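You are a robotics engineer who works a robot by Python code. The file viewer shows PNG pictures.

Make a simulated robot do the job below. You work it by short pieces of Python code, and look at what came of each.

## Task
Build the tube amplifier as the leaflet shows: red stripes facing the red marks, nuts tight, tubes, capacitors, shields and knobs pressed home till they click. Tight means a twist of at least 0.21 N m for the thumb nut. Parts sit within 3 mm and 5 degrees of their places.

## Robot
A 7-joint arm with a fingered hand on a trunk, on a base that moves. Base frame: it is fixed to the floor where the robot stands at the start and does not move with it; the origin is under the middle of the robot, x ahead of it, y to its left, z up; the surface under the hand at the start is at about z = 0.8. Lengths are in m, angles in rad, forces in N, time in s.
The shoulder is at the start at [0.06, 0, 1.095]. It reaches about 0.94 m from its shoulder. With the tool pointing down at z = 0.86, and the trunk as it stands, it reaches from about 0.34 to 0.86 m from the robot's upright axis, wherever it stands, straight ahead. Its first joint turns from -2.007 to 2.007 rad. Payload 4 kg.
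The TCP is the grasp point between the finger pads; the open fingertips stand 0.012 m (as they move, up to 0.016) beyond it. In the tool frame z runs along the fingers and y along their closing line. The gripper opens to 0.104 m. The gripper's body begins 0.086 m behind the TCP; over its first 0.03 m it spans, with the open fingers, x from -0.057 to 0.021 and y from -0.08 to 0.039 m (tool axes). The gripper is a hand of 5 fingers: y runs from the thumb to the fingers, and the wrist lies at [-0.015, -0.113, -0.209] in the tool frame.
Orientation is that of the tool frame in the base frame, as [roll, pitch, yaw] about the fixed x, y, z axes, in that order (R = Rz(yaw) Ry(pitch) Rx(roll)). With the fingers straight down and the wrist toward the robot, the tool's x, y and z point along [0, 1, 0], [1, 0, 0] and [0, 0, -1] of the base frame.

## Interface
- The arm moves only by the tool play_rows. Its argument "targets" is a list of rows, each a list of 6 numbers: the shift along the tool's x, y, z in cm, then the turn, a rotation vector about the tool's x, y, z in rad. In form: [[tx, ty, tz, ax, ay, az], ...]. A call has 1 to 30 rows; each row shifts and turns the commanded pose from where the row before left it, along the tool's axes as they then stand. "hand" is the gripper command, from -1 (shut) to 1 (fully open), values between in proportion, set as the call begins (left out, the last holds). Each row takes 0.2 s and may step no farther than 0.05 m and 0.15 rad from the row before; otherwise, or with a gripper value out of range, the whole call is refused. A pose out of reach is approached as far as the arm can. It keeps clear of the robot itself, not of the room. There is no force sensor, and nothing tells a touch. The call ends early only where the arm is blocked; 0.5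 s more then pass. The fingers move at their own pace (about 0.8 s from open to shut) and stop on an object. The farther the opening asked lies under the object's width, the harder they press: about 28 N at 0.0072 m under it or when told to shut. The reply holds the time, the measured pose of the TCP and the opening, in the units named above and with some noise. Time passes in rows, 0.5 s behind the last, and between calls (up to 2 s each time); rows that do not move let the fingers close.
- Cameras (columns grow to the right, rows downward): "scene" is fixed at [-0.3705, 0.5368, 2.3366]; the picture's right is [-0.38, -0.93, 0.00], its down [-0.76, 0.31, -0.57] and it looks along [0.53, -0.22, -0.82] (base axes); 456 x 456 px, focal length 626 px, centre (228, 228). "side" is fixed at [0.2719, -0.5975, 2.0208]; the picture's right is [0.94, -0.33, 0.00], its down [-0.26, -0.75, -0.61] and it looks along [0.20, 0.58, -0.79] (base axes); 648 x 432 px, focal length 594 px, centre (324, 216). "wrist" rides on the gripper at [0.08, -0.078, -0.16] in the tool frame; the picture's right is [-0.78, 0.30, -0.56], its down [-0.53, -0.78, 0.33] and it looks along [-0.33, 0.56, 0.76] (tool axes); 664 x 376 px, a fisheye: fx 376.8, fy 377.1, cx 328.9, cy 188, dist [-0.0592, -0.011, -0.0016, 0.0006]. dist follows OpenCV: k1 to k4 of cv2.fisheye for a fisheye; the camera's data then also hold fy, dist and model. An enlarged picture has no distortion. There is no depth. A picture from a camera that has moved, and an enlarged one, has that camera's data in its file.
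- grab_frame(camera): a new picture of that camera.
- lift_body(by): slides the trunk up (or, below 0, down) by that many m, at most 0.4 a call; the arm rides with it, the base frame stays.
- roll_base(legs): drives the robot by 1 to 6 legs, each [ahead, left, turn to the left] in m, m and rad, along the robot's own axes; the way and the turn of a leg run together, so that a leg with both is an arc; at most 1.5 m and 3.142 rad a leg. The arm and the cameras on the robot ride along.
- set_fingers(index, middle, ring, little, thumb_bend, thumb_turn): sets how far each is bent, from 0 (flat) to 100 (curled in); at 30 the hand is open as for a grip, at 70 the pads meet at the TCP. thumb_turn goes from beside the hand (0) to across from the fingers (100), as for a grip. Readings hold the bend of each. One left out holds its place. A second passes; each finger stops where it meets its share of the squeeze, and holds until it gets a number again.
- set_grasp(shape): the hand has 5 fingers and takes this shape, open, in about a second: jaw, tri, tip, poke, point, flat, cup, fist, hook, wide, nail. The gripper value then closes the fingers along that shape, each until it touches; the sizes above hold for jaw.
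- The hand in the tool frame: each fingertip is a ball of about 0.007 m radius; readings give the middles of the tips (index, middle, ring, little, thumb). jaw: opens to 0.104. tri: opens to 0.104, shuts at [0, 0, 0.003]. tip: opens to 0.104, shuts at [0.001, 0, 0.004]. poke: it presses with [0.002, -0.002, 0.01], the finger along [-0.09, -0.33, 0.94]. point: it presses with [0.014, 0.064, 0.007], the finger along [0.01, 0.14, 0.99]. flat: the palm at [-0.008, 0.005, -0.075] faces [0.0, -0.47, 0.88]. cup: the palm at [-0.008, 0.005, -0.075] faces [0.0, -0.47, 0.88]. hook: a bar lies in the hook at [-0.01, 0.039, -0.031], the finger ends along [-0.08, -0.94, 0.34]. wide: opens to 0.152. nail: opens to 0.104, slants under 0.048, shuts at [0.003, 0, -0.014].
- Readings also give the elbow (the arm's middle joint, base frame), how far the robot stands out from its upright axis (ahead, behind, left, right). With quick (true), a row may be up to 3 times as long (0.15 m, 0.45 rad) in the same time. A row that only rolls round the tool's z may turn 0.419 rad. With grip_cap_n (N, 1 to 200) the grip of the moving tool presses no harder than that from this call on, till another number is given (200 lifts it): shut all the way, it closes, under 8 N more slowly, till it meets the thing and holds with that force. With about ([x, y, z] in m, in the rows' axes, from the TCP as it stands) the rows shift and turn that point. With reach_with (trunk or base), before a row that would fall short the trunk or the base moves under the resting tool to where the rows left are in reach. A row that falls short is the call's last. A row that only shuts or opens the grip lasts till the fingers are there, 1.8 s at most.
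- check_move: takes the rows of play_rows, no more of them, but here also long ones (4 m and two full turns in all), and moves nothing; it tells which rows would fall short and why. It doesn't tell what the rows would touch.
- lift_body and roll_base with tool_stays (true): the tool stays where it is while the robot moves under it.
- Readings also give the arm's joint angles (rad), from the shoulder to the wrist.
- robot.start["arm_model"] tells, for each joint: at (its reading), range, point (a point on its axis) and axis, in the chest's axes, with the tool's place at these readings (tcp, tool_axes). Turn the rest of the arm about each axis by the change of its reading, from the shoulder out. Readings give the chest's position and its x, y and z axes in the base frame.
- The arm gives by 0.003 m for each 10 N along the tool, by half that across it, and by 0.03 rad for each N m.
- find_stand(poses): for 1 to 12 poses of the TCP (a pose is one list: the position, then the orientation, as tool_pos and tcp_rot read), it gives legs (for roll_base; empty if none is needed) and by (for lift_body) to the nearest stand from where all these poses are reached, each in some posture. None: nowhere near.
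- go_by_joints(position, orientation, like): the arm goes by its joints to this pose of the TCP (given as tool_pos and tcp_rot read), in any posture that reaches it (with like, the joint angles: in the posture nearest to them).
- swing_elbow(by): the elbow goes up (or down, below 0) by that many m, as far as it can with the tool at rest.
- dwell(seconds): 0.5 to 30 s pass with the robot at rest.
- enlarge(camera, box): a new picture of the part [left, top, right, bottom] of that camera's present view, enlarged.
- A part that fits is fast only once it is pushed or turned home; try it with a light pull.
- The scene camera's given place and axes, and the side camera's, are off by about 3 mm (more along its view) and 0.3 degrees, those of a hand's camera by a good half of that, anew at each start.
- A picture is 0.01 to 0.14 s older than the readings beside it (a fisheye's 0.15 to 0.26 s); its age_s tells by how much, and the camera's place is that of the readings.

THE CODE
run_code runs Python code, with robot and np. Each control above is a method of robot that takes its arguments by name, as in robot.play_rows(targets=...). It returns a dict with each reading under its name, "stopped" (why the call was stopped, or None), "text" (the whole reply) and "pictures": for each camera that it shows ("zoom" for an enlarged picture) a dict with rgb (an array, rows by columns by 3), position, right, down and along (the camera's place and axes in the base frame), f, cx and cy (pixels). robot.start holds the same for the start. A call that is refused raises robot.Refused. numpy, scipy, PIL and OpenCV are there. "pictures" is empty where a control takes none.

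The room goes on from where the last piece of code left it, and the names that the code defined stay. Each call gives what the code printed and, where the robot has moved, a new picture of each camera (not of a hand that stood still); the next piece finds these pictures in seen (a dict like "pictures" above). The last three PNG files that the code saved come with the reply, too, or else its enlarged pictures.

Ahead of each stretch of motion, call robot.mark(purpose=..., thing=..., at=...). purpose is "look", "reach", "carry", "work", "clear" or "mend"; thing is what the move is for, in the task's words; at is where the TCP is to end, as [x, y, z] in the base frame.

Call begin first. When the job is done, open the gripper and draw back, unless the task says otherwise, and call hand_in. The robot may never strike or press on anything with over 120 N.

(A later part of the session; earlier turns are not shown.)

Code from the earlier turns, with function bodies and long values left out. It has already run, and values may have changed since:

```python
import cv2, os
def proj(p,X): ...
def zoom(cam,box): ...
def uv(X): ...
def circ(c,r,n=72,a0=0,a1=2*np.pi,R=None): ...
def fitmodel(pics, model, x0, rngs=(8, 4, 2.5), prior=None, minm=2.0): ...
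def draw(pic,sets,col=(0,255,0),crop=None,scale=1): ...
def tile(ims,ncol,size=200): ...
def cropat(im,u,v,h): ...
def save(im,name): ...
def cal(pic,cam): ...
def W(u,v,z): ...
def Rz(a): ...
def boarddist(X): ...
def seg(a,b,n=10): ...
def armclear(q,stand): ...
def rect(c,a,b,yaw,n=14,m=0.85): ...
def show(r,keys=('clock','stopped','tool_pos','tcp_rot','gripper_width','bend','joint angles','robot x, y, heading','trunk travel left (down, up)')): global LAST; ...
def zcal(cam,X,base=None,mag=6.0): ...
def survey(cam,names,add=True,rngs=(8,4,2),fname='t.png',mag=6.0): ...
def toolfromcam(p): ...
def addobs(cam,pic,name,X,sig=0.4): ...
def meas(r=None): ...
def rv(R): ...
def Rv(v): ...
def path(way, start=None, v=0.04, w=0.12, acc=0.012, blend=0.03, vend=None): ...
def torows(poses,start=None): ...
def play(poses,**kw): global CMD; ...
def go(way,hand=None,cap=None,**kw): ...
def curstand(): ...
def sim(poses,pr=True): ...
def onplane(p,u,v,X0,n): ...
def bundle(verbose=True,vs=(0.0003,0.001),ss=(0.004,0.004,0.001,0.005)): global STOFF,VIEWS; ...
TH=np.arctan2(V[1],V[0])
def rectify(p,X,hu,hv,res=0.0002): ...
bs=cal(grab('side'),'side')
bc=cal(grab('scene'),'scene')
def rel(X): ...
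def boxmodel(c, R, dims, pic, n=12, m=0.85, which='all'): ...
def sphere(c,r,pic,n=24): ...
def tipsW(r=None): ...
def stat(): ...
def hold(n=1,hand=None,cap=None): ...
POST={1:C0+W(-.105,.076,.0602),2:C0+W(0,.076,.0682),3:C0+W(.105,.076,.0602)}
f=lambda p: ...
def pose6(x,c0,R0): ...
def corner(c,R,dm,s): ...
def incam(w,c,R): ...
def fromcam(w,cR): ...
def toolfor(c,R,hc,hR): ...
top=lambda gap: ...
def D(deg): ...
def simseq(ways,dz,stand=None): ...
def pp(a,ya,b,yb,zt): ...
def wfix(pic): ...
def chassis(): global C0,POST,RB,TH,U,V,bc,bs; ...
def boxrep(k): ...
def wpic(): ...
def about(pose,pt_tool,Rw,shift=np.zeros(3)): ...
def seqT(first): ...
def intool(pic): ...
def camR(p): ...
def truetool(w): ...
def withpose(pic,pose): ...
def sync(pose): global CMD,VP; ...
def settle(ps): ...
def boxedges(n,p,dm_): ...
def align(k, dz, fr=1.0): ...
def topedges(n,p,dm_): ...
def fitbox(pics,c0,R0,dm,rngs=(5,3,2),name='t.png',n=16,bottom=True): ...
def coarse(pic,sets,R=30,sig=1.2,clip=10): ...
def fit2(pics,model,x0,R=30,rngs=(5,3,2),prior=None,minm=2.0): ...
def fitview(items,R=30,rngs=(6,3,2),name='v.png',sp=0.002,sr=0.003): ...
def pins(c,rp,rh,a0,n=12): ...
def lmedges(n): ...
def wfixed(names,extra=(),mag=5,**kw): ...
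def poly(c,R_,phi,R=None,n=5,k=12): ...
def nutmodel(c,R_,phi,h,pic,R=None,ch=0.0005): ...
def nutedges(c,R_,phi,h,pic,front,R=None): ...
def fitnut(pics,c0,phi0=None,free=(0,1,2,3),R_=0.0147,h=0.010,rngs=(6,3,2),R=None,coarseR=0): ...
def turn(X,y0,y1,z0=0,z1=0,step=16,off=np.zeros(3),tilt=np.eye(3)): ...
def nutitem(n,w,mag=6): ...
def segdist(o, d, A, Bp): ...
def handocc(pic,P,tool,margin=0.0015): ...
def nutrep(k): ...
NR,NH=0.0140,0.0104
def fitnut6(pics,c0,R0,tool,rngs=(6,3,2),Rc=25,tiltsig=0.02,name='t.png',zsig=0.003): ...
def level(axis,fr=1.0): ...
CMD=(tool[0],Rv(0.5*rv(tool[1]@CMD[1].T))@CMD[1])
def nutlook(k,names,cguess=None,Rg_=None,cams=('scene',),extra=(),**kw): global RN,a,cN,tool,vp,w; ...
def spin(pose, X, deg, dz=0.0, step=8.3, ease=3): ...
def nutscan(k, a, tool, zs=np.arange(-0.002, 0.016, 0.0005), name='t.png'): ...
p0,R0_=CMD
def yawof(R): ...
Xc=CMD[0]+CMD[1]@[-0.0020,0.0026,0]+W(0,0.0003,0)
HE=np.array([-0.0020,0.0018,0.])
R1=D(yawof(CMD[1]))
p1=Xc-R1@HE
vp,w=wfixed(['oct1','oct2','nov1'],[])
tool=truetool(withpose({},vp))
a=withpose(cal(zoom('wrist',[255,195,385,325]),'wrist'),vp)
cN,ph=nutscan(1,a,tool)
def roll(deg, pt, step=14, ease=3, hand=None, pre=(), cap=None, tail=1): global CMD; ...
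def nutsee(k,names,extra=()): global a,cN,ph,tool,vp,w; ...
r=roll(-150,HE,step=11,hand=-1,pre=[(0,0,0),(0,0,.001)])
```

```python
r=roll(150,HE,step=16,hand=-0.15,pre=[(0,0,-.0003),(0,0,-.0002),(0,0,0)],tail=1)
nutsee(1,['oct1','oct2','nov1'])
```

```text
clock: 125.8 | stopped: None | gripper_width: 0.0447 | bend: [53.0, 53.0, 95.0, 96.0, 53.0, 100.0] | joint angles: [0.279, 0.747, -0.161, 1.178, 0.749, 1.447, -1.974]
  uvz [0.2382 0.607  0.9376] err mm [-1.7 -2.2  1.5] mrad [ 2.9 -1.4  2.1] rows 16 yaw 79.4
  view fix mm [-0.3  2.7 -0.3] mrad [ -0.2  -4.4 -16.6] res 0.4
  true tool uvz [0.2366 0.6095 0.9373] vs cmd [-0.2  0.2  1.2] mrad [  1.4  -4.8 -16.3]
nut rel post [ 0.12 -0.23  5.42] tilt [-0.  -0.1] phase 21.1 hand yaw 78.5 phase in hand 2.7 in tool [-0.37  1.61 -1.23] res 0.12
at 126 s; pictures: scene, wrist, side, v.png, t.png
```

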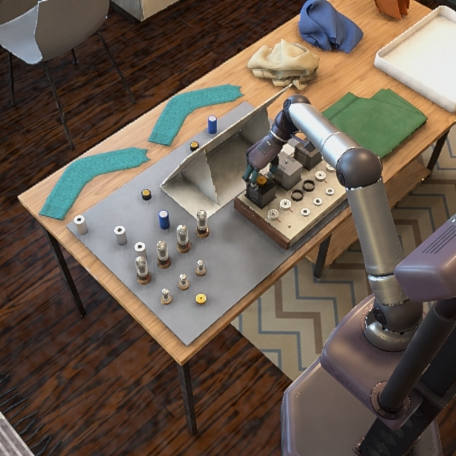

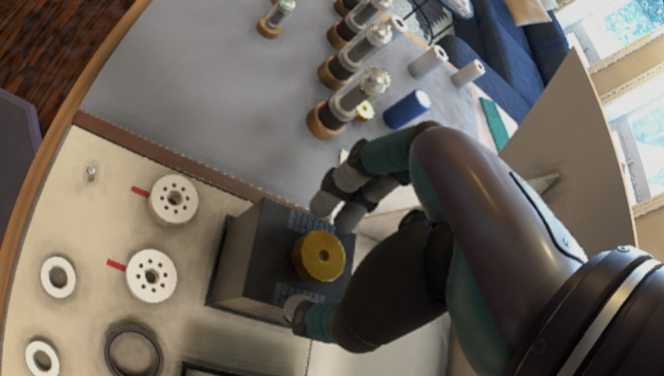

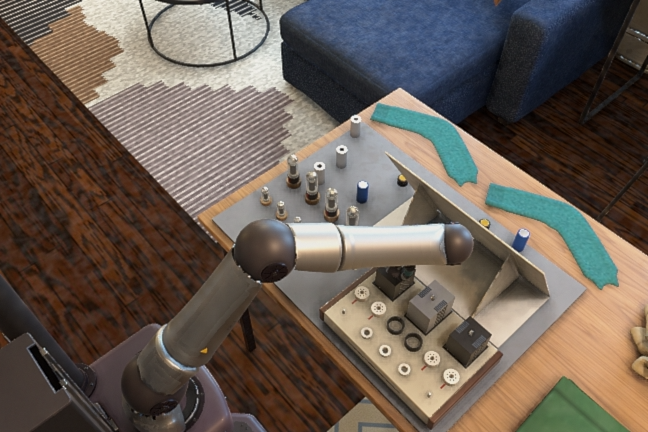

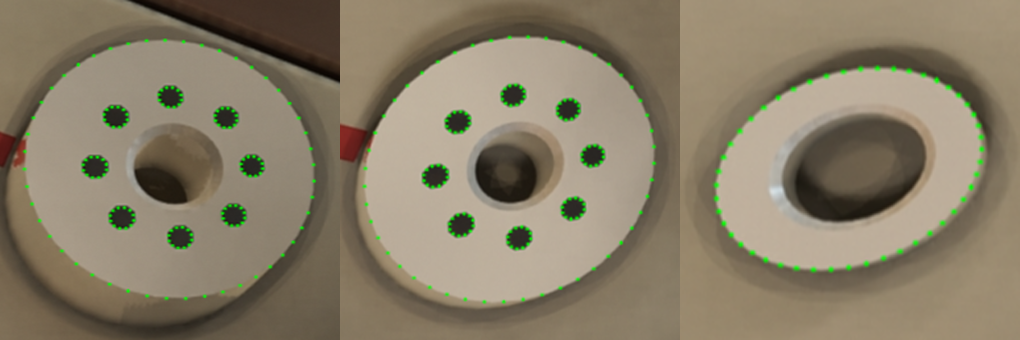

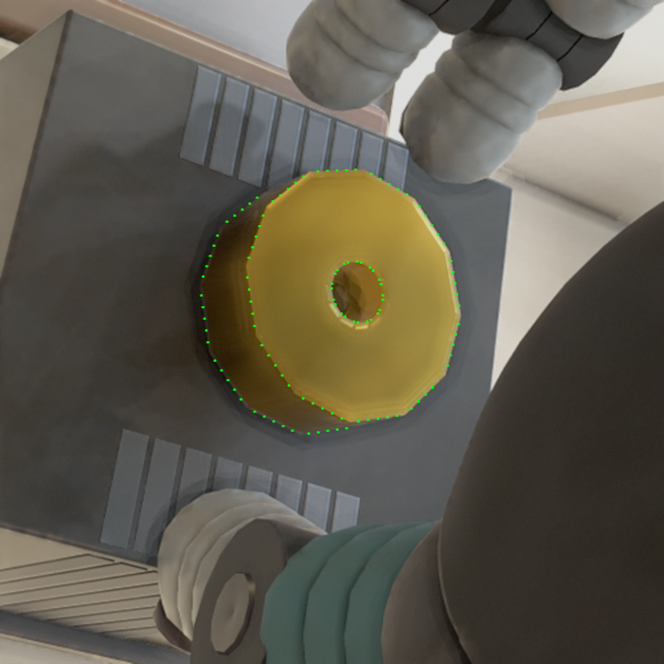

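```python
TT=np.array([0.0,-0.0445,0.011])   # underside of the thumb tip at 75 mm opening
def crankpose(k,ztop,ang,R,err,r=0.0095,pre=0.0025):
    X=POST[k]+np.array([r*np.cos(ang),r*np.sin(ang),ztop-pre]);return (X-R@TT-err,R)
R1=CMD[1];ERR=W(-0.0001,0.0002,0.0008);a0=np.arctan2(-R1[1,1],-R1[0,1])  # start on the thumb's own side
z0=0.0054;pS=crankpose(1,z0,a0,R1,ERR)
robot.mark(purpose='work',thing='thumb nut',at=pS[0].tolist())
up=CMD[0].copy();up[2]=pS[0][2]+0.008
ps=path([(up,R1,0.012),(pS[0]+[0,0,0.008],R1,0.015),(pS[0],R1,0.004)],acc=0.006,blend=0.004)
ps+=[crankpose(1,z0-0.0008*i/10,a0-2*np.pi*i/10,R1,ERR) for i in range(1,21)]
ps=settle(ps);print(len(ps));sim(ps)
r=play(ps,hand=0.45);print(r['fingertips'])
vp,w=wfixed(['oct1','oct2','nov1'],[]);tool=truetool(withpose({},vp));a=withpose(zcal('wrist',POST[1],w,5),vp)
save((255*(a['rgb']/255.)**0.7).astype(np.uint8),'a.png');b=zcal('side',POST[1],bs);c=zcal('scene',POST[1],bc)
save(np.hstack([cv2.resize(cropat(b['rgb'],324,216,100),(600,600),interpolation=cv2.INTER_CUBIC),cv2.resize(cropat(c['rgb'],228,228,80),(600,600),interpolation=cv2.INTER_CUBIC)]),'b.png')
cN,ph=nutscan(1,a,tool)
```

```text
29
sim max err 0.1 min board clear 0.03 q end [ 0.21  0.69 -0.15  1.23  0.75  1.4  -1.91] limit margin [1.69 0.98 2.4  1.15 2.11 0.55 1.04]
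clock: 132.2 | stopped: None | gripper_width: 0.075 | bend: [41.0, 41.0, 95.0, 96.0, 41.0, 100.0] | joint angles: [0.216, 0.719, -0.148, 1.187, 0.747, 1.414, -1.902]
  uvz [0.1979 0.6145 0.9478] err mm [-3.   1.8  3.2] mrad [-2.9 -3.6 -3.9] rows 29
[[0.0087, 0.0456, 0.0043], [-0.0091, 0.0436, 0.0034], [-0.0255, -0.007, -0.0556], [-0.0359, -0.0096, -0.0626], [-0.0072, -0.046, 0.0022]]
  view fix mm [ 0.4  1.8 -0.7] mrad [-0.5 -0.  -3.7] res 0.29
  true tool uvz [0.1976 0.617  0.9478] vs cmd [-3.1  0.4  3.1] mrad [-4.4 -2.3 -3.8]
nut rel post [-0.04  0.01  5.01] tilt [-0.  -0.6] phase 21.2 hand yaw 79.2 phase in hand 2.0 in tool [ -0.5  -37.85   9.81] res 0.2
at 132 s; pictures: scene, wrist, side, a.png, b.png, t.png
```

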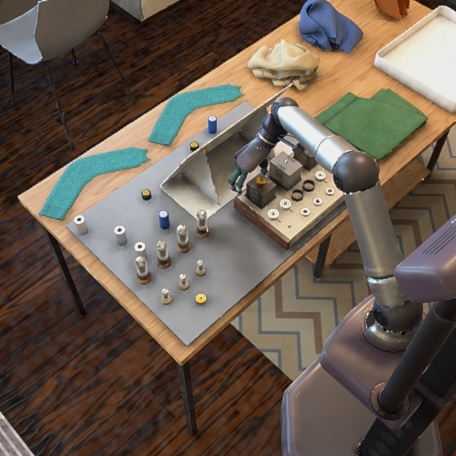

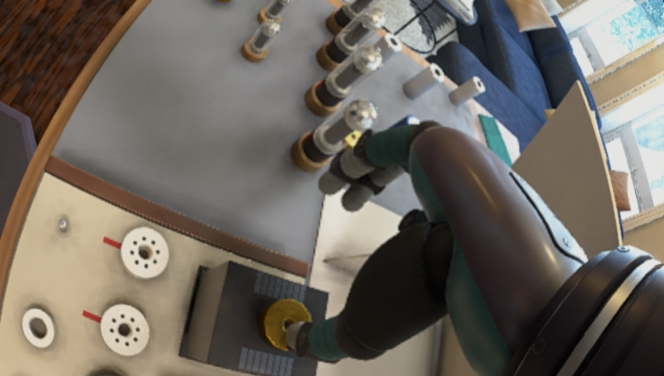

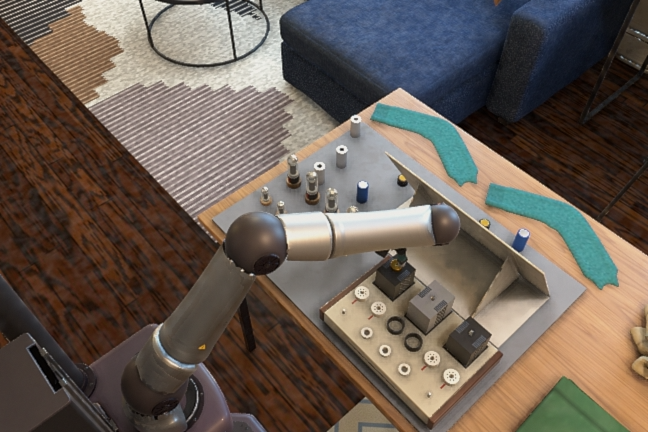

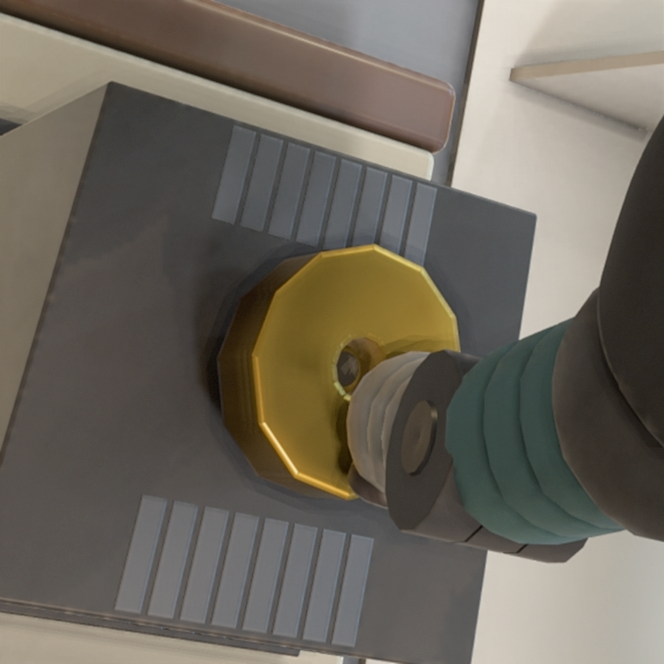

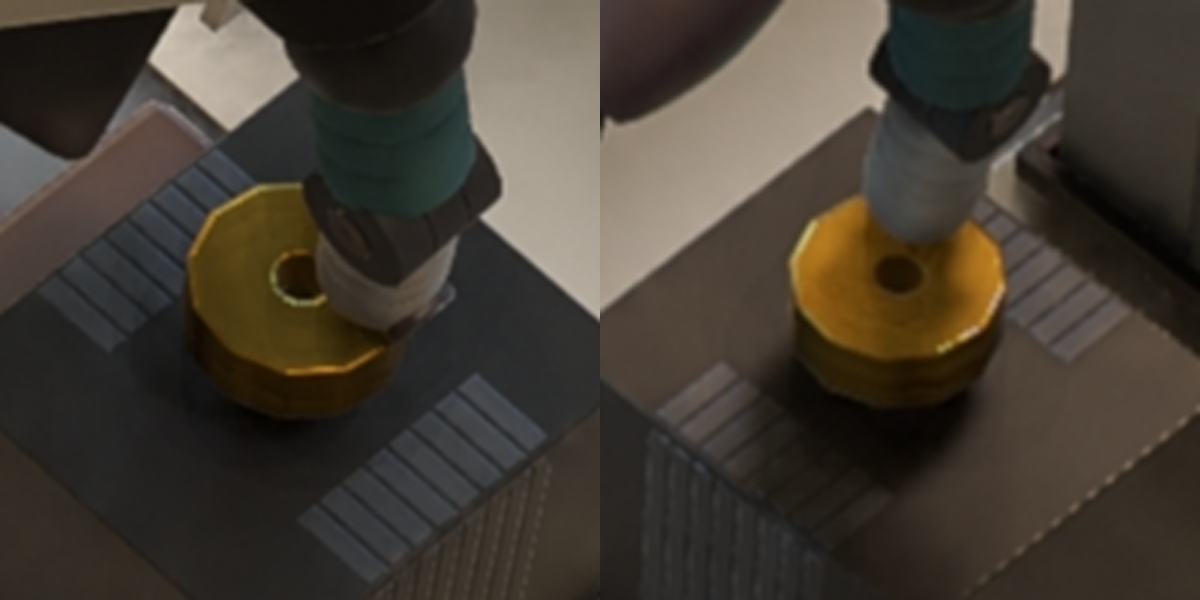

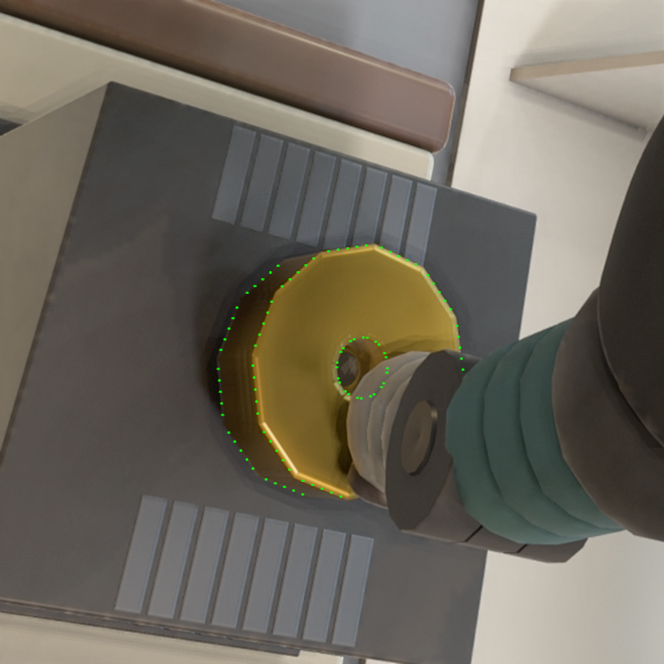

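```python
def nutfixed(k,pics,z0,ph0,tool=None):
    c0=POST[k]+[0,0,z0];S={}
    for p in pics:
        P,T,D_=poly(c0,NR,TH+np.radians(ph0),n=4);fr=((p['position']-P)*D_).sum(1)>0
        s=[(P-[0,0,.0004],T,D_,0),(P[fr]-[0,0,NH],T[fr],D_[fr],0),(*circ(c0-[0,0,.0004],.0033,20),-1)]
        if tool is not None: s=[tuple(x[~handocc(p,e[0],tool,0.001)] for x in e[:3])+(e[3],) for e in s]
        S[id(p)]=[e for e in s if len(e[0])>1]
    mod=lambda x,p:[((P-c0)@Rz(x[3]).T+c0+x[:3],T@Rz(x[3]).T,D_@Rz(x[3]).T,pol) for P,T,D_,pol in S[id(p)]]
    x,e=fitmodel(pics,mod,np.zeros(4),(3,2,1.5),prior=lambda y:y[:2]/0.0003)
    print('fixed cams: nut rel post',((uv(c0+x[:3])-uv(POST[k]))*1000).round(2),'phase',round((ph0+np.degrees(x[3]))%30,1),round(e,2))
    save(tile([cropat(draw(p,[m[0] for m in mod(x,p)],scale=4),*(4*proj(p,c0-[0,0,.005])),int(4*0.022*p['f']/np.linalg.norm(c0-p['position']))) for p in pics],len(pics),500),'f.png')
nutfixed(1,[b,c],0.005,21,tool)
a2=zoom('wrist',[250,280,320,350]);save((255*(a2['rgb']/255.)**0.7).astype(np.uint8),'a.png')
```

```text
fixed cams: nut rel post [-0.13  0.15  4.75] phase 21.4 0.17
at 132 s; pictures: f.png, a.png
```

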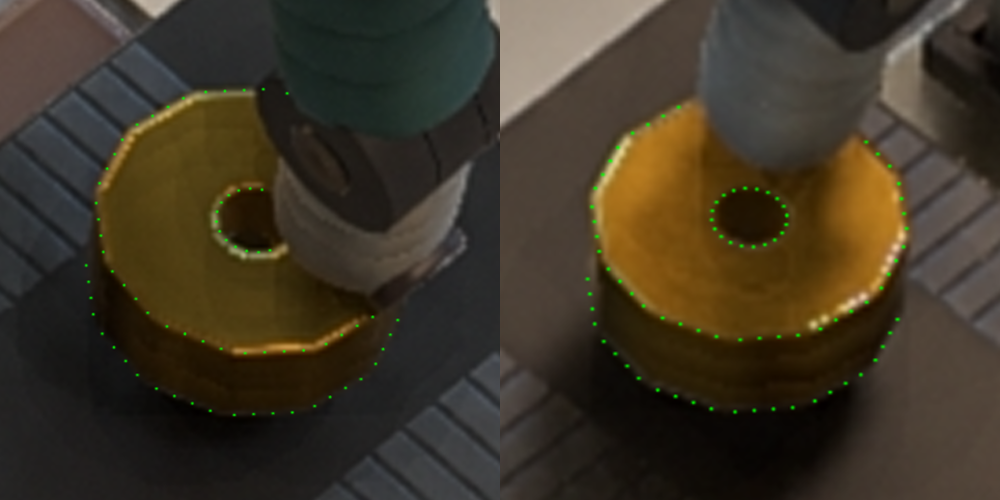

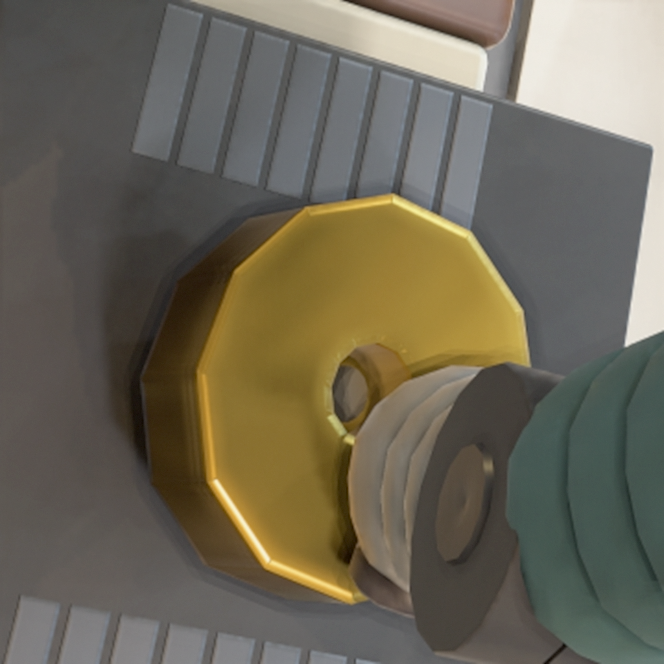

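```python
XC={1:Xc.copy()}
def grippose(k,yaw,ztop,dz=-0.0012):
    R=D(yaw);p=XC[k]-R@HE;p[2]=POST[k][2]+ztop+dz;return p,R
pg=grippose(1,111.3,0.0049)
robot.mark(purpose='work',thing='thumb nut',at=pg[0].tolist())
ps=settle(path([(CMD[0]+[0,0,0.009],CMD[1],0.01),(pg[0]+[0,0,0.018],pg[1],0.025),(pg[0],pg[1],0.008)],acc=0.008,blend=0.005));o=sim(ps);print(o[-1])
c=robot.check_move(targets=torows(ps));print(c['text'][:50])
if 'every row' in c['text'] and o[:,1].min()>0.015:
    r=play(ps[:3]);r=play(ps[3:],hand=-0.15)
    nutsee(1,['oct2','nov1','ring1','nov2'])
```

```text
sim max err 0.1 min board clear 0.034 q end [ 0.26  0.88 -0.09  0.92  0.56  1.77 -2.28] limit margin [1.69 1.   2.42 0.86 2.12 0.2  0.72]
[ 0.0341  0.0342  0.2648  0.8832 -0.0903  0.9166  0.557   1.7744 -2.2848]
every row is in reach
fingertips at the last pose,
clock: 133.5 | stopped: None | gripper_width: 0.076 | bend: [41.0, 41.0, 95.0, 96.0, 40.0, 99.0] | joint angles: [0.222, 0.745, -0.162, 1.126, 0.74, 1.504, -1.953]
  uvz [0.2062 0.6138 0.9542] err mm [-1.8 -0.9  0.4] mrad [0.4 4.3 0.4] rows 3
clock: 136.6 | stopped: None | gripper_width: 0.0431 | bend: [53.0, 53.0, 95.0, 96.0, 54.0, 100.0] | joint angles: [0.274, 0.916, -0.094, 0.869, 0.565, 1.796, -2.281]
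  uvz [0.2377 0.6088 0.9376] err mm [-1.5 -0.6  0.8] mrad [-1.8 -0.4 -3.4] rows 11
  view fix mm [ 1.5  1.8 -0.1] mrad [ 0.1  1.6 -1.4] res 0.21
  true tool uvz [0.2363 0.6109 0.9367] vs cmd [-1.5  0.4 -0.1] mrad [-0.5  1.  -3.4]
nut rel post [0.01 0.03 5.02] tilt [-0.3  0. ] phase 21.0 hand yaw 111.1 phase in hand -0.1 in tool [-0.05  1.37 -1.45] res 0.1
at 137 s; pictures: scene, wrist, side, v.png, t.png
```

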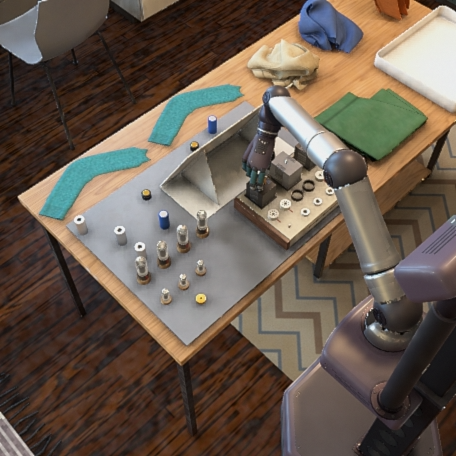

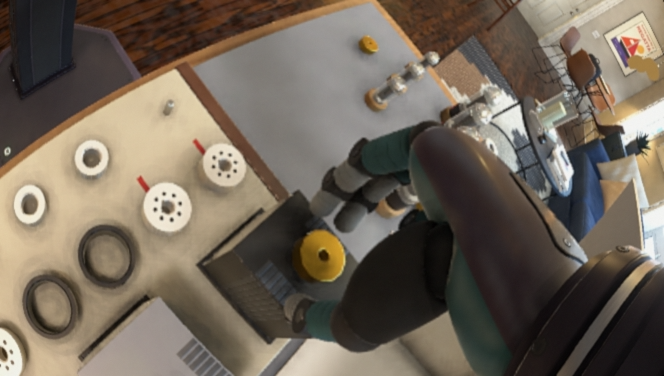

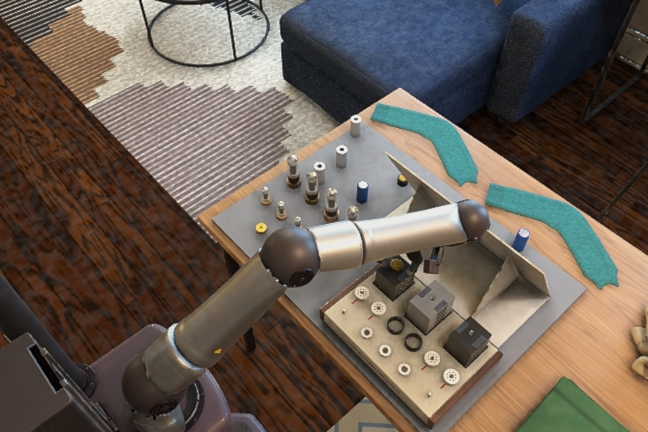

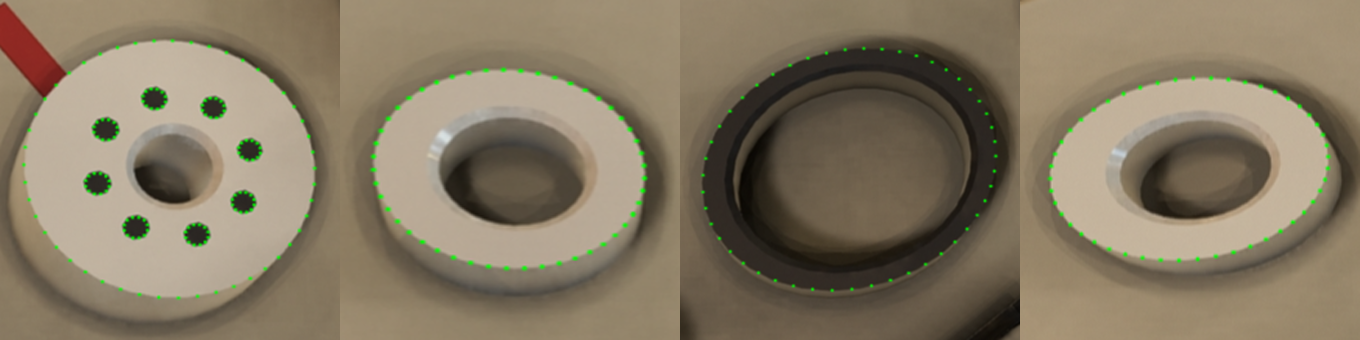

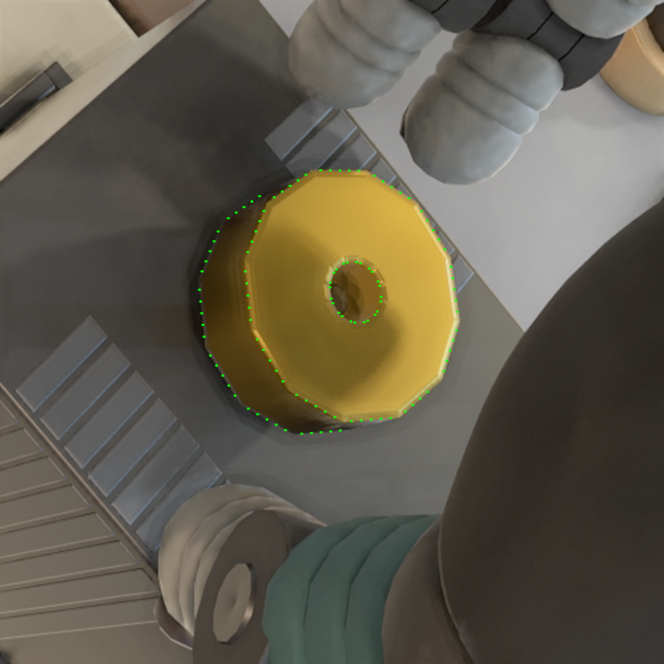

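```python
r=roll(-187,HE,step=12,hand=-1,pre=[(0,0,0),(0,0,.0018)],tail=2);print(r['fingertips'])
nutsee(1,['oct1','nov1'],['T1s'])
```

```text
clock: 142.0 | stopped: None | gripper_width: 0.0184 | bend: [64.0, 63.0, 100.0, 100.0, 63.0, 100.0] | joint angles: [-0.801, 1.028, -1.386, 1.494, 0.527, 1.004, 0.888]
  uvz [0.2336 0.6089 0.9376] err mm [-3.7 -2.   2.6] mrad [ 2.8 -2.9 -0.8] rows 22 yaw -75.7
[[0.0102, 0.0161, 0.003], [-0.0076, 0.0183, 0.0034], [-0.0248, -0.0036, -0.0663], [-0.0366, -0.0054, -0.0698], [0.0007, -0.0166, 0.003]]
  view fix mm [-2.3  1.3 -1.5] mrad [-6.5 -5.   4. ] res 0.43
  true tool uvz [0.2333 0.609  0.9346] vs cmd [ 0.2 -4.2 -0.4] mrad [-3.5 -7.3  1.8]
nut rel post [-0.19 -0.48  3.7 ] tilt [0. 0.] phase 2.8 hand yaw -75.6 phase in hand -11.6 in tool [ 0.61  1.62 -2.21] res 0.55
at 142 s; pictures: scene, wrist, side, v.png, t.png
```

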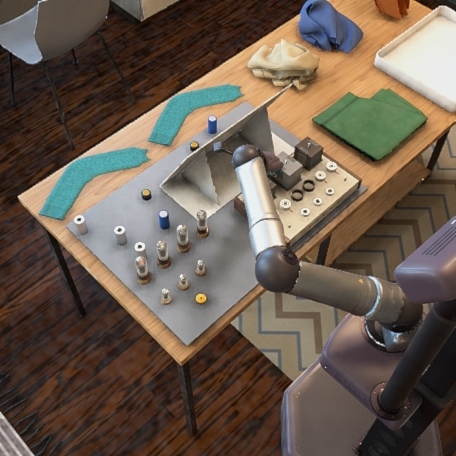

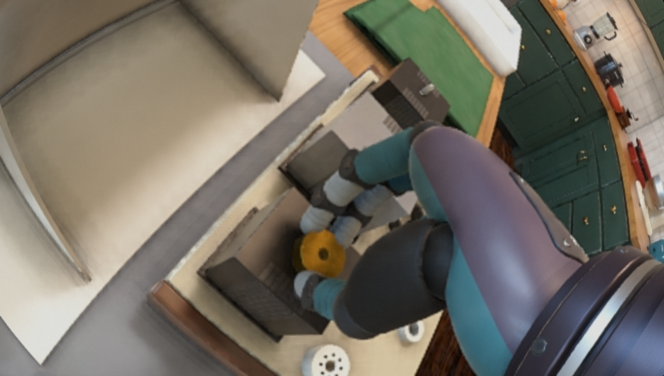

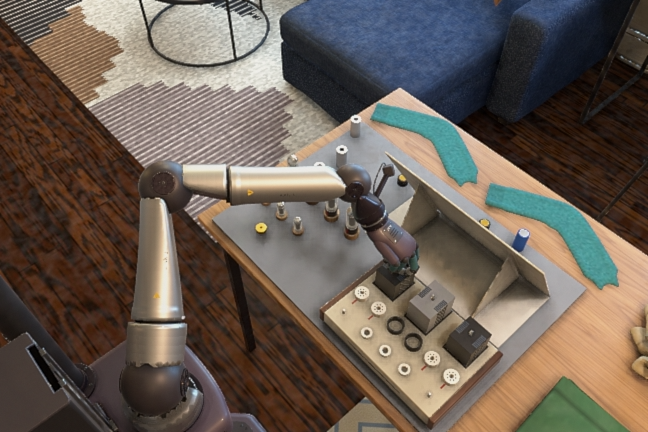

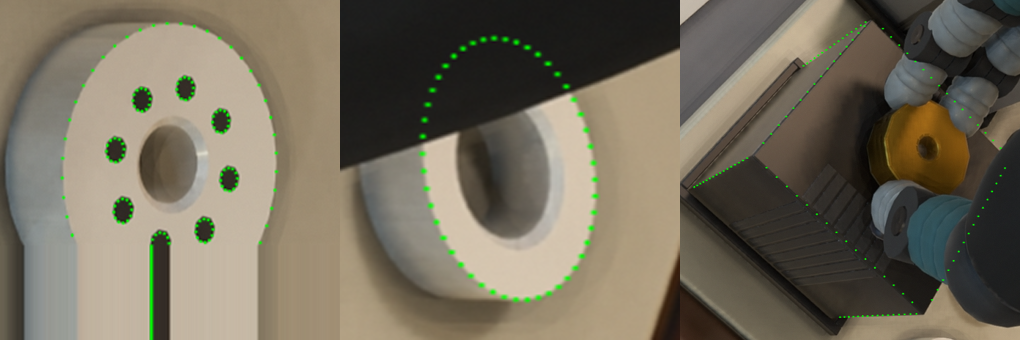

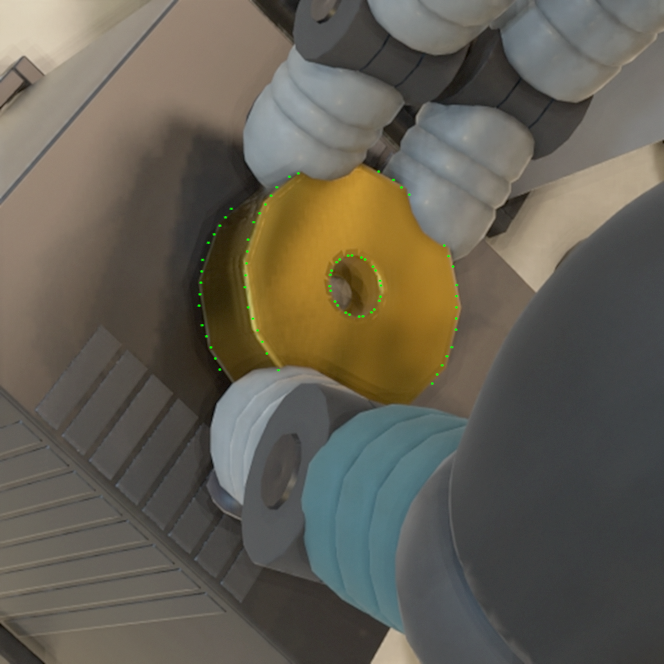

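```python
r=roll(181,HE,step=17,hand=-0.15,pre=[(0,0,-.0007),(0,0,-.0005),(0,0,0)],tail=3)
nutsee(1,['oct2','nov1','ring1','nov2'])
```

```text
clock: 146.9 | stopped: None | gripper_width: 0.0449 | bend: [53.0, 53.0, 95.0, 96.0, 52.0, 100.0] | joint angles: [0.288, 0.887, -0.087, 0.925, 0.59, 1.731, -2.211]
  uvz [0.2372 0.608  0.9362] err mm [-2.2 -0.5 -0. ] mrad [-1.9 -0.2 -2.7] rows 19 yaw 105.3
  view fix mm [ 1.5  2.6 -0.9] mrad [ 0.4  2.3 -2.4] res 0.22
  true tool uvz [0.2363 0.6107 0.9372] vs cmd [-1.3  0.5  1. ] mrad [-3.2  4.4 -4.9]
nut rel post [ 0.   -0.01  4.49] tilt [-0.2  0.1] phase 17.2 hand yaw 105.0 phase in hand 2.2 in tool [-0.11  1.37 -0.39] res 0.11
at 147 s; pictures: scene, wrist, side, v.png, t.png
```

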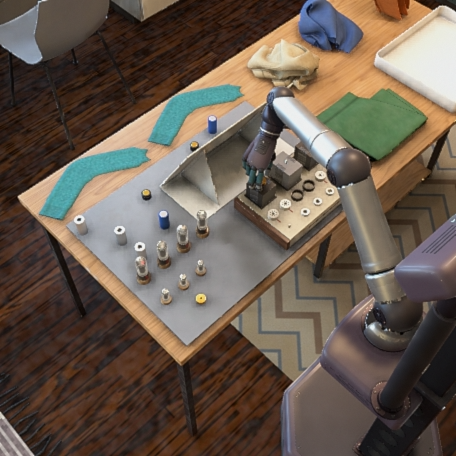

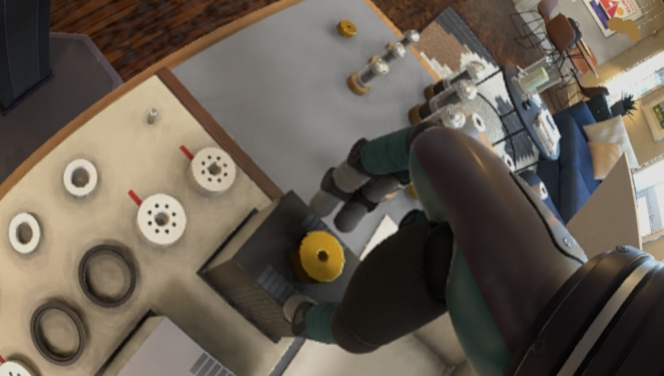

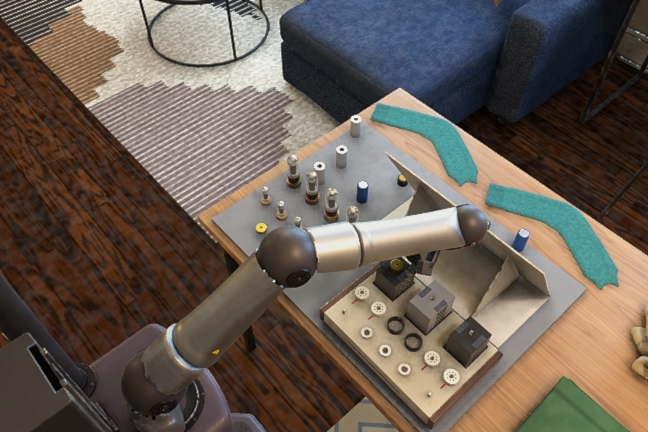

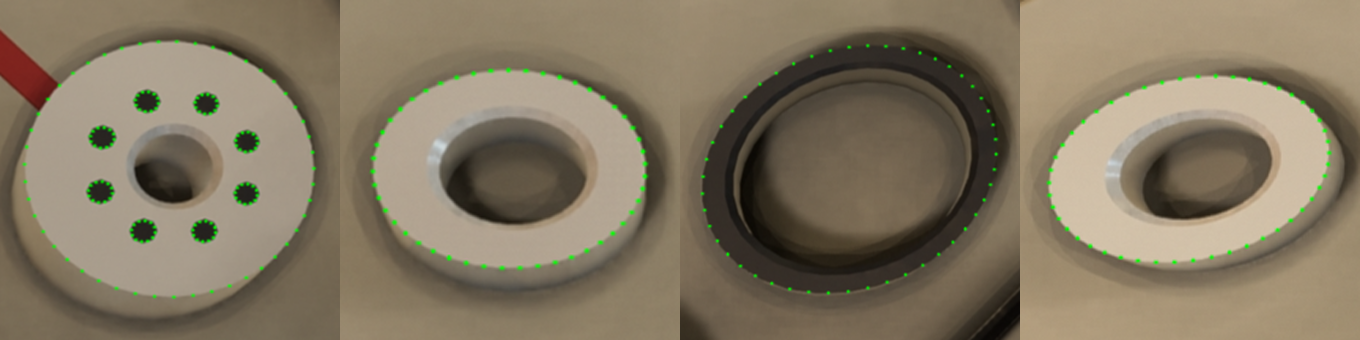

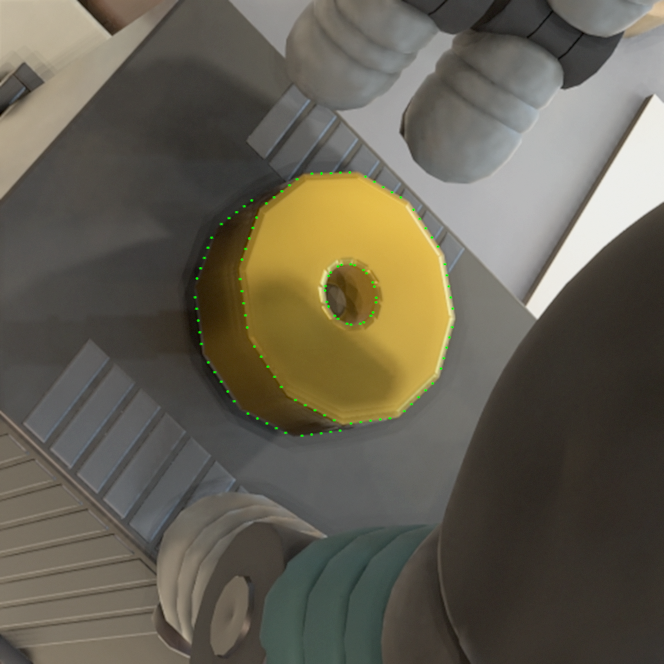

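```python
import io,contextlib
def quiet(f,*a_,**k):
    with contextlib.redirect_stdout(io.StringIO()): return f(*a_,**k)
def nutsee(k,names,extra=(),zs=None,sr=0.008):
    global vp,w,tool,a,cN,ph
    vp,w=quiet(wfixed,names,extra,sr=sr,R=45);tool=truetool(withpose({},vp));a=withpose(cal(zoom('wrist',[255,195,385,325]),'wrist'),vp)
    cN,ph=nutscan(k,a,tool,**({} if zs is None else {'zs':zs}));return cN[2]-POST[k][2]
def strokes(k,n,names,z,deg=182,he=None):
    he=HE if he is None else he
    for i in range(n):
        r=quiet(roll,-deg,he,step=15,hand=-1,pre=[(0,0,0),(0,0,.0015)],tail=0);ft=np.array(r['fingertips'])[[0,1,4]]*1000
        print('fwd',r['clock'],r['stopped'],r['gripper_width'],ft[:,:2].ravel().round(1),'err',((meas()[0]-CMD[0])*1000).round(1),(rv(meas()[1]@CMD[1].T)*1000).round(1))
        af=zoom('wrist',[255,195,385,325]);save((255*(af['rgb']/255.)**0.7).astype(np.uint8),'f.png')
        if r['stopped'] or abs(ft[2,0])>3.0: print('thumb deflected: stop gripped');return z,'gripped'
        r=quiet(roll,deg,he,step=20,hand=-0.15,pre=[(0,0,-.0006),(0,0,-.0004),(0,0,0)],tail=2)
        z2=nutsee(k,names,zs=np.arange(z-0.0015,z+0.0008,0.0004));dz=z-z2;z=z2;print('   advance %.2f'%(dz*1000),r['joint angles'])
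        if r['stopped'] or dz<0.00033: return z,'open'
    return z,'more'
zN,stt=strokes(1,4,['oct2','nov1','ring1','nov2'],0.00449);print(zN,stt)
```

```text
fwd 152.0 None 0.0163 [  9.5  15.1  -8.4  17.3  -0.3 -17. ] err [-2.8 -1.7  2.3] [ 1.3 -6.4 -2.4]
nut rel post [-0.   -0.02  3.95] tilt [-0.2  0.1] phase 17.2 hand yaw 104.5 phase in hand 2.7 in tool [ 0.15  1.77 -0.6 ] res 0.12
   advance 0.54 [0.298, 0.885, -0.063, 0.923, 0.572, 1.724, -2.203]
fwd 161.6 None 0.0176 [  8.3  14.6  -9.9  16.6  -1.  -16.8] err [-1.9 -1.2  1.5] [-2.  -5.1 -0.4]
nut rel post [0.1  0.09 3.49] tilt [-0.1  0.1] phase 15.8 hand yaw 104.6 phase in hand 1.1 in tool [ 0.18  1.37 -0.73] res 0.14
   advance 0.47 [0.312, 0.888, -0.033, 0.922, 0.552, 1.721, -2.197]
fwd 171.2 None 0.0162 [  9.   14.7  -8.9  16.2  -0.1 -17. ] err [-1.9 -3.3  2.2] [-3.8 -2.6 -6.4]
nut rel post [0.02 0.03 2.88] tilt [-0.3  0.1] phase 15.0 hand yaw 104.2 phase in hand 0.8 in tool [ 0.57  1.64 -1.09] res 0.09
   advance 0.61 [0.332, 0.887, 0.009, 0.927, 0.525, 1.709, -2.187]
fwd 180.8 None 0.0168 [  8.4  14.5  -9.7  16.   -1.2 -16.4] err [-1.4 -1.3  2.4] [-2.  -5.1 -2.4]
nut rel post [0.03 0.01 2.43] tilt [-0.2  0. ] phase 15.0 hand yaw 104.2 phase in hand 0.9 in tool [ 0.27  1.51 -0.46] res 0.09
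   advance 0.45 [0.347, 0.885, 0.042, 0.929, 0.501, 1.702, -2.176]
0.0024286242887158194 more
at 185 s; pictures: scene, wrist, side, f.png, v.png, t.png
```

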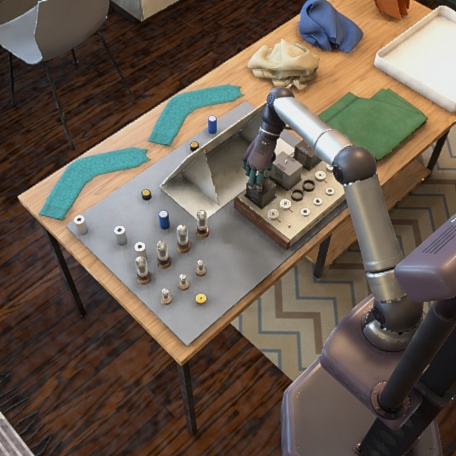

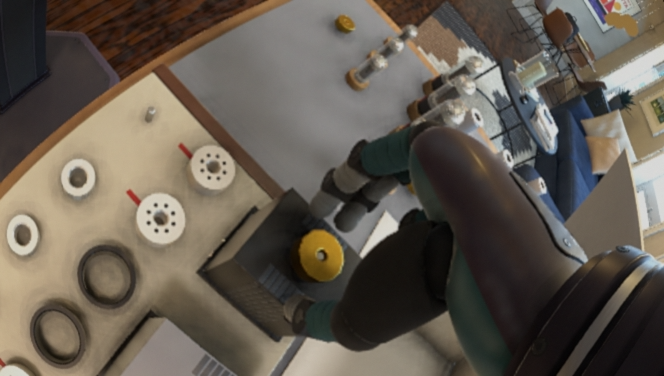

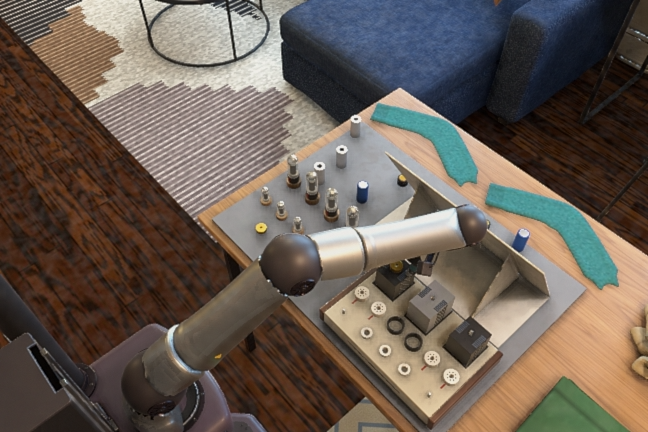

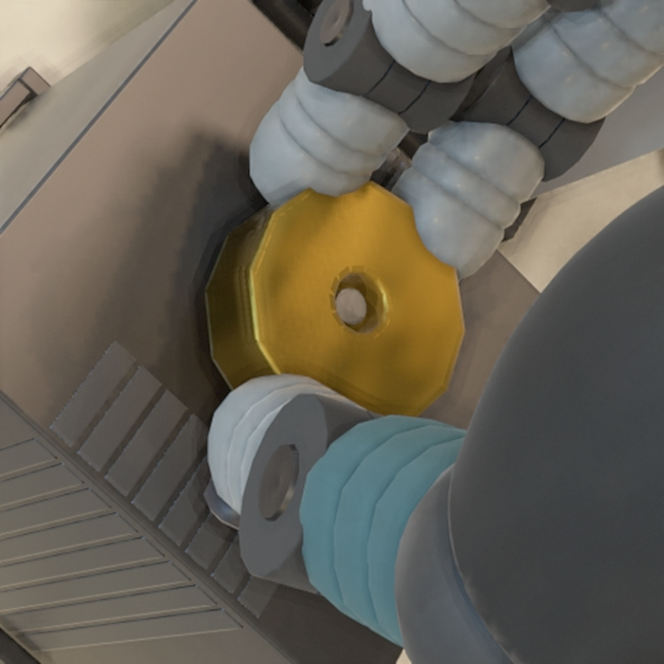

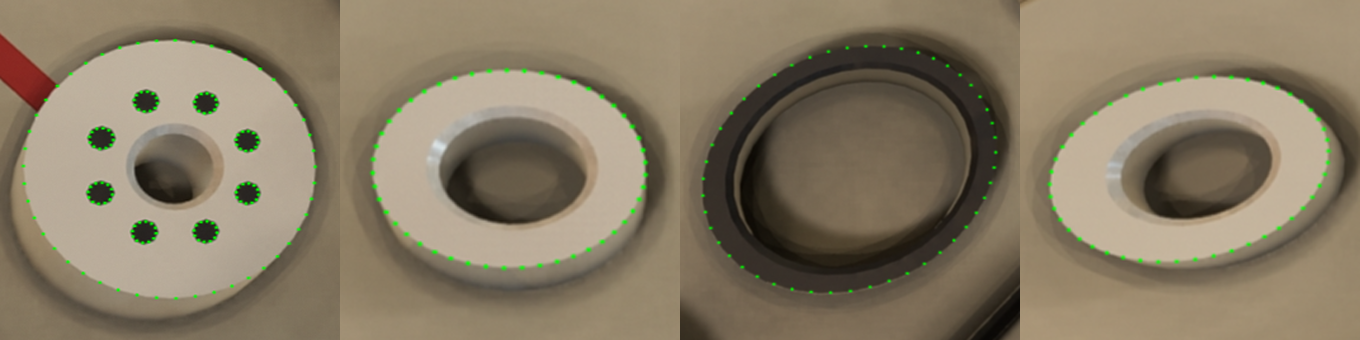

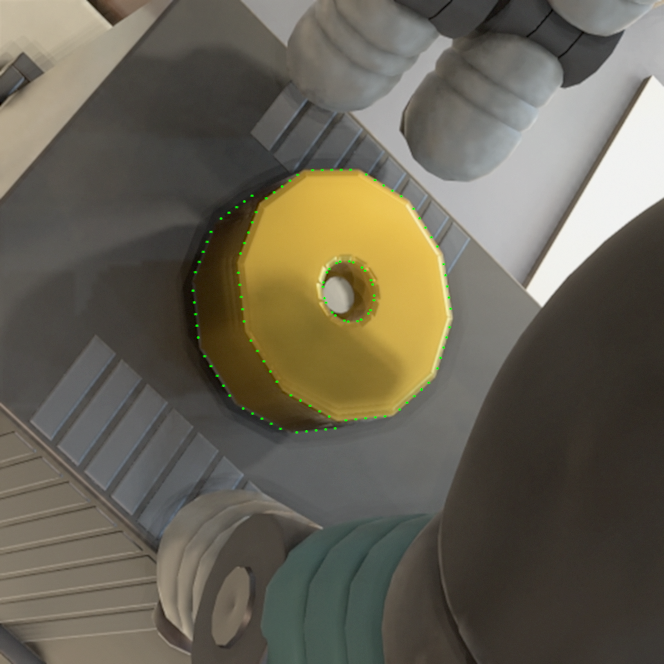

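```python
def strokes(k,n,names,z,deg=182,he=None,press=0.0008,stopz=-1):
    he=HE if he is None else he
    for i in range(n):
        if z<stopz: return z,'near'
        r=quiet(roll,-deg,he,step=15,hand=-1,pre=[(0,0,0),(0,0,press)],tail=0);ft=np.array(r['fingertips'])[[0,1,4]]*1000
        print('fwd',r['clock'],r['stopped'],r['gripper_width'],ft[:,:2].ravel().round(1),'err',((meas()[0]-CMD[0])*1000).round(1),(rv(meas()[1]@CMD[1].T)*1000).round(1))
        af=zoom('wrist',[255,195,385,325]);save((255*(af['rgb']/255.)**0.7).astype(np.uint8),'f.png')
        if r['stopped'] or abs(ft[2,0])>3.0: print('thumb deflected: stop gripped');return z,'gripped'
        r=quiet(roll,deg,he,step=20,hand=-0.15,pre=[(0,0,-(press-.0005)),(0,0,0),(0,0,0)],tail=2)
        z2=nutsee(k,names,zs=np.arange(z-0.0015,z+0.0008,0.0004));dz=z-z2;z=z2;print('   advance %.2f'%(dz*1000),r['joint angles'])
        if r['stopped'] or dz<0.00033: return z,'open'
    return z,'more'
zN,stt=strokes(1,4,['oct2','nov1','ring1','nov2'],zN,stopz=0.0011);print(zN,stt)
```

```text
fwd 190.2 None 0.0172 [  7.7  14.9  -8.8  17.3   0.2 -17. ] err [-2.9 -2.6  1.4] [ 3.4 -3.8 -9.4]
nut rel post [0.07 0.02 2.02] tilt [-0.1  0. ] phase 13.6 hand yaw 104.6 phase in hand -1.1 in tool [ 0.85  1.89 -0.85] res 0.12
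   advance 0.41 [0.363, 0.887, 0.077, 0.927, 0.48, 1.696, -2.164]
fwd 199.6 None 0.016 [  7.1  14.9 -11.6  17.4  -3.6 -16.9] err [-0.9 -1.5  2.5] [-3.2 -3.5 -0.4]
thumb deflected: stop gripped
0.0020233512679498356 gripped
at 200 s; pictures: scene, wrist, side, v.png, t.png, f.png
```

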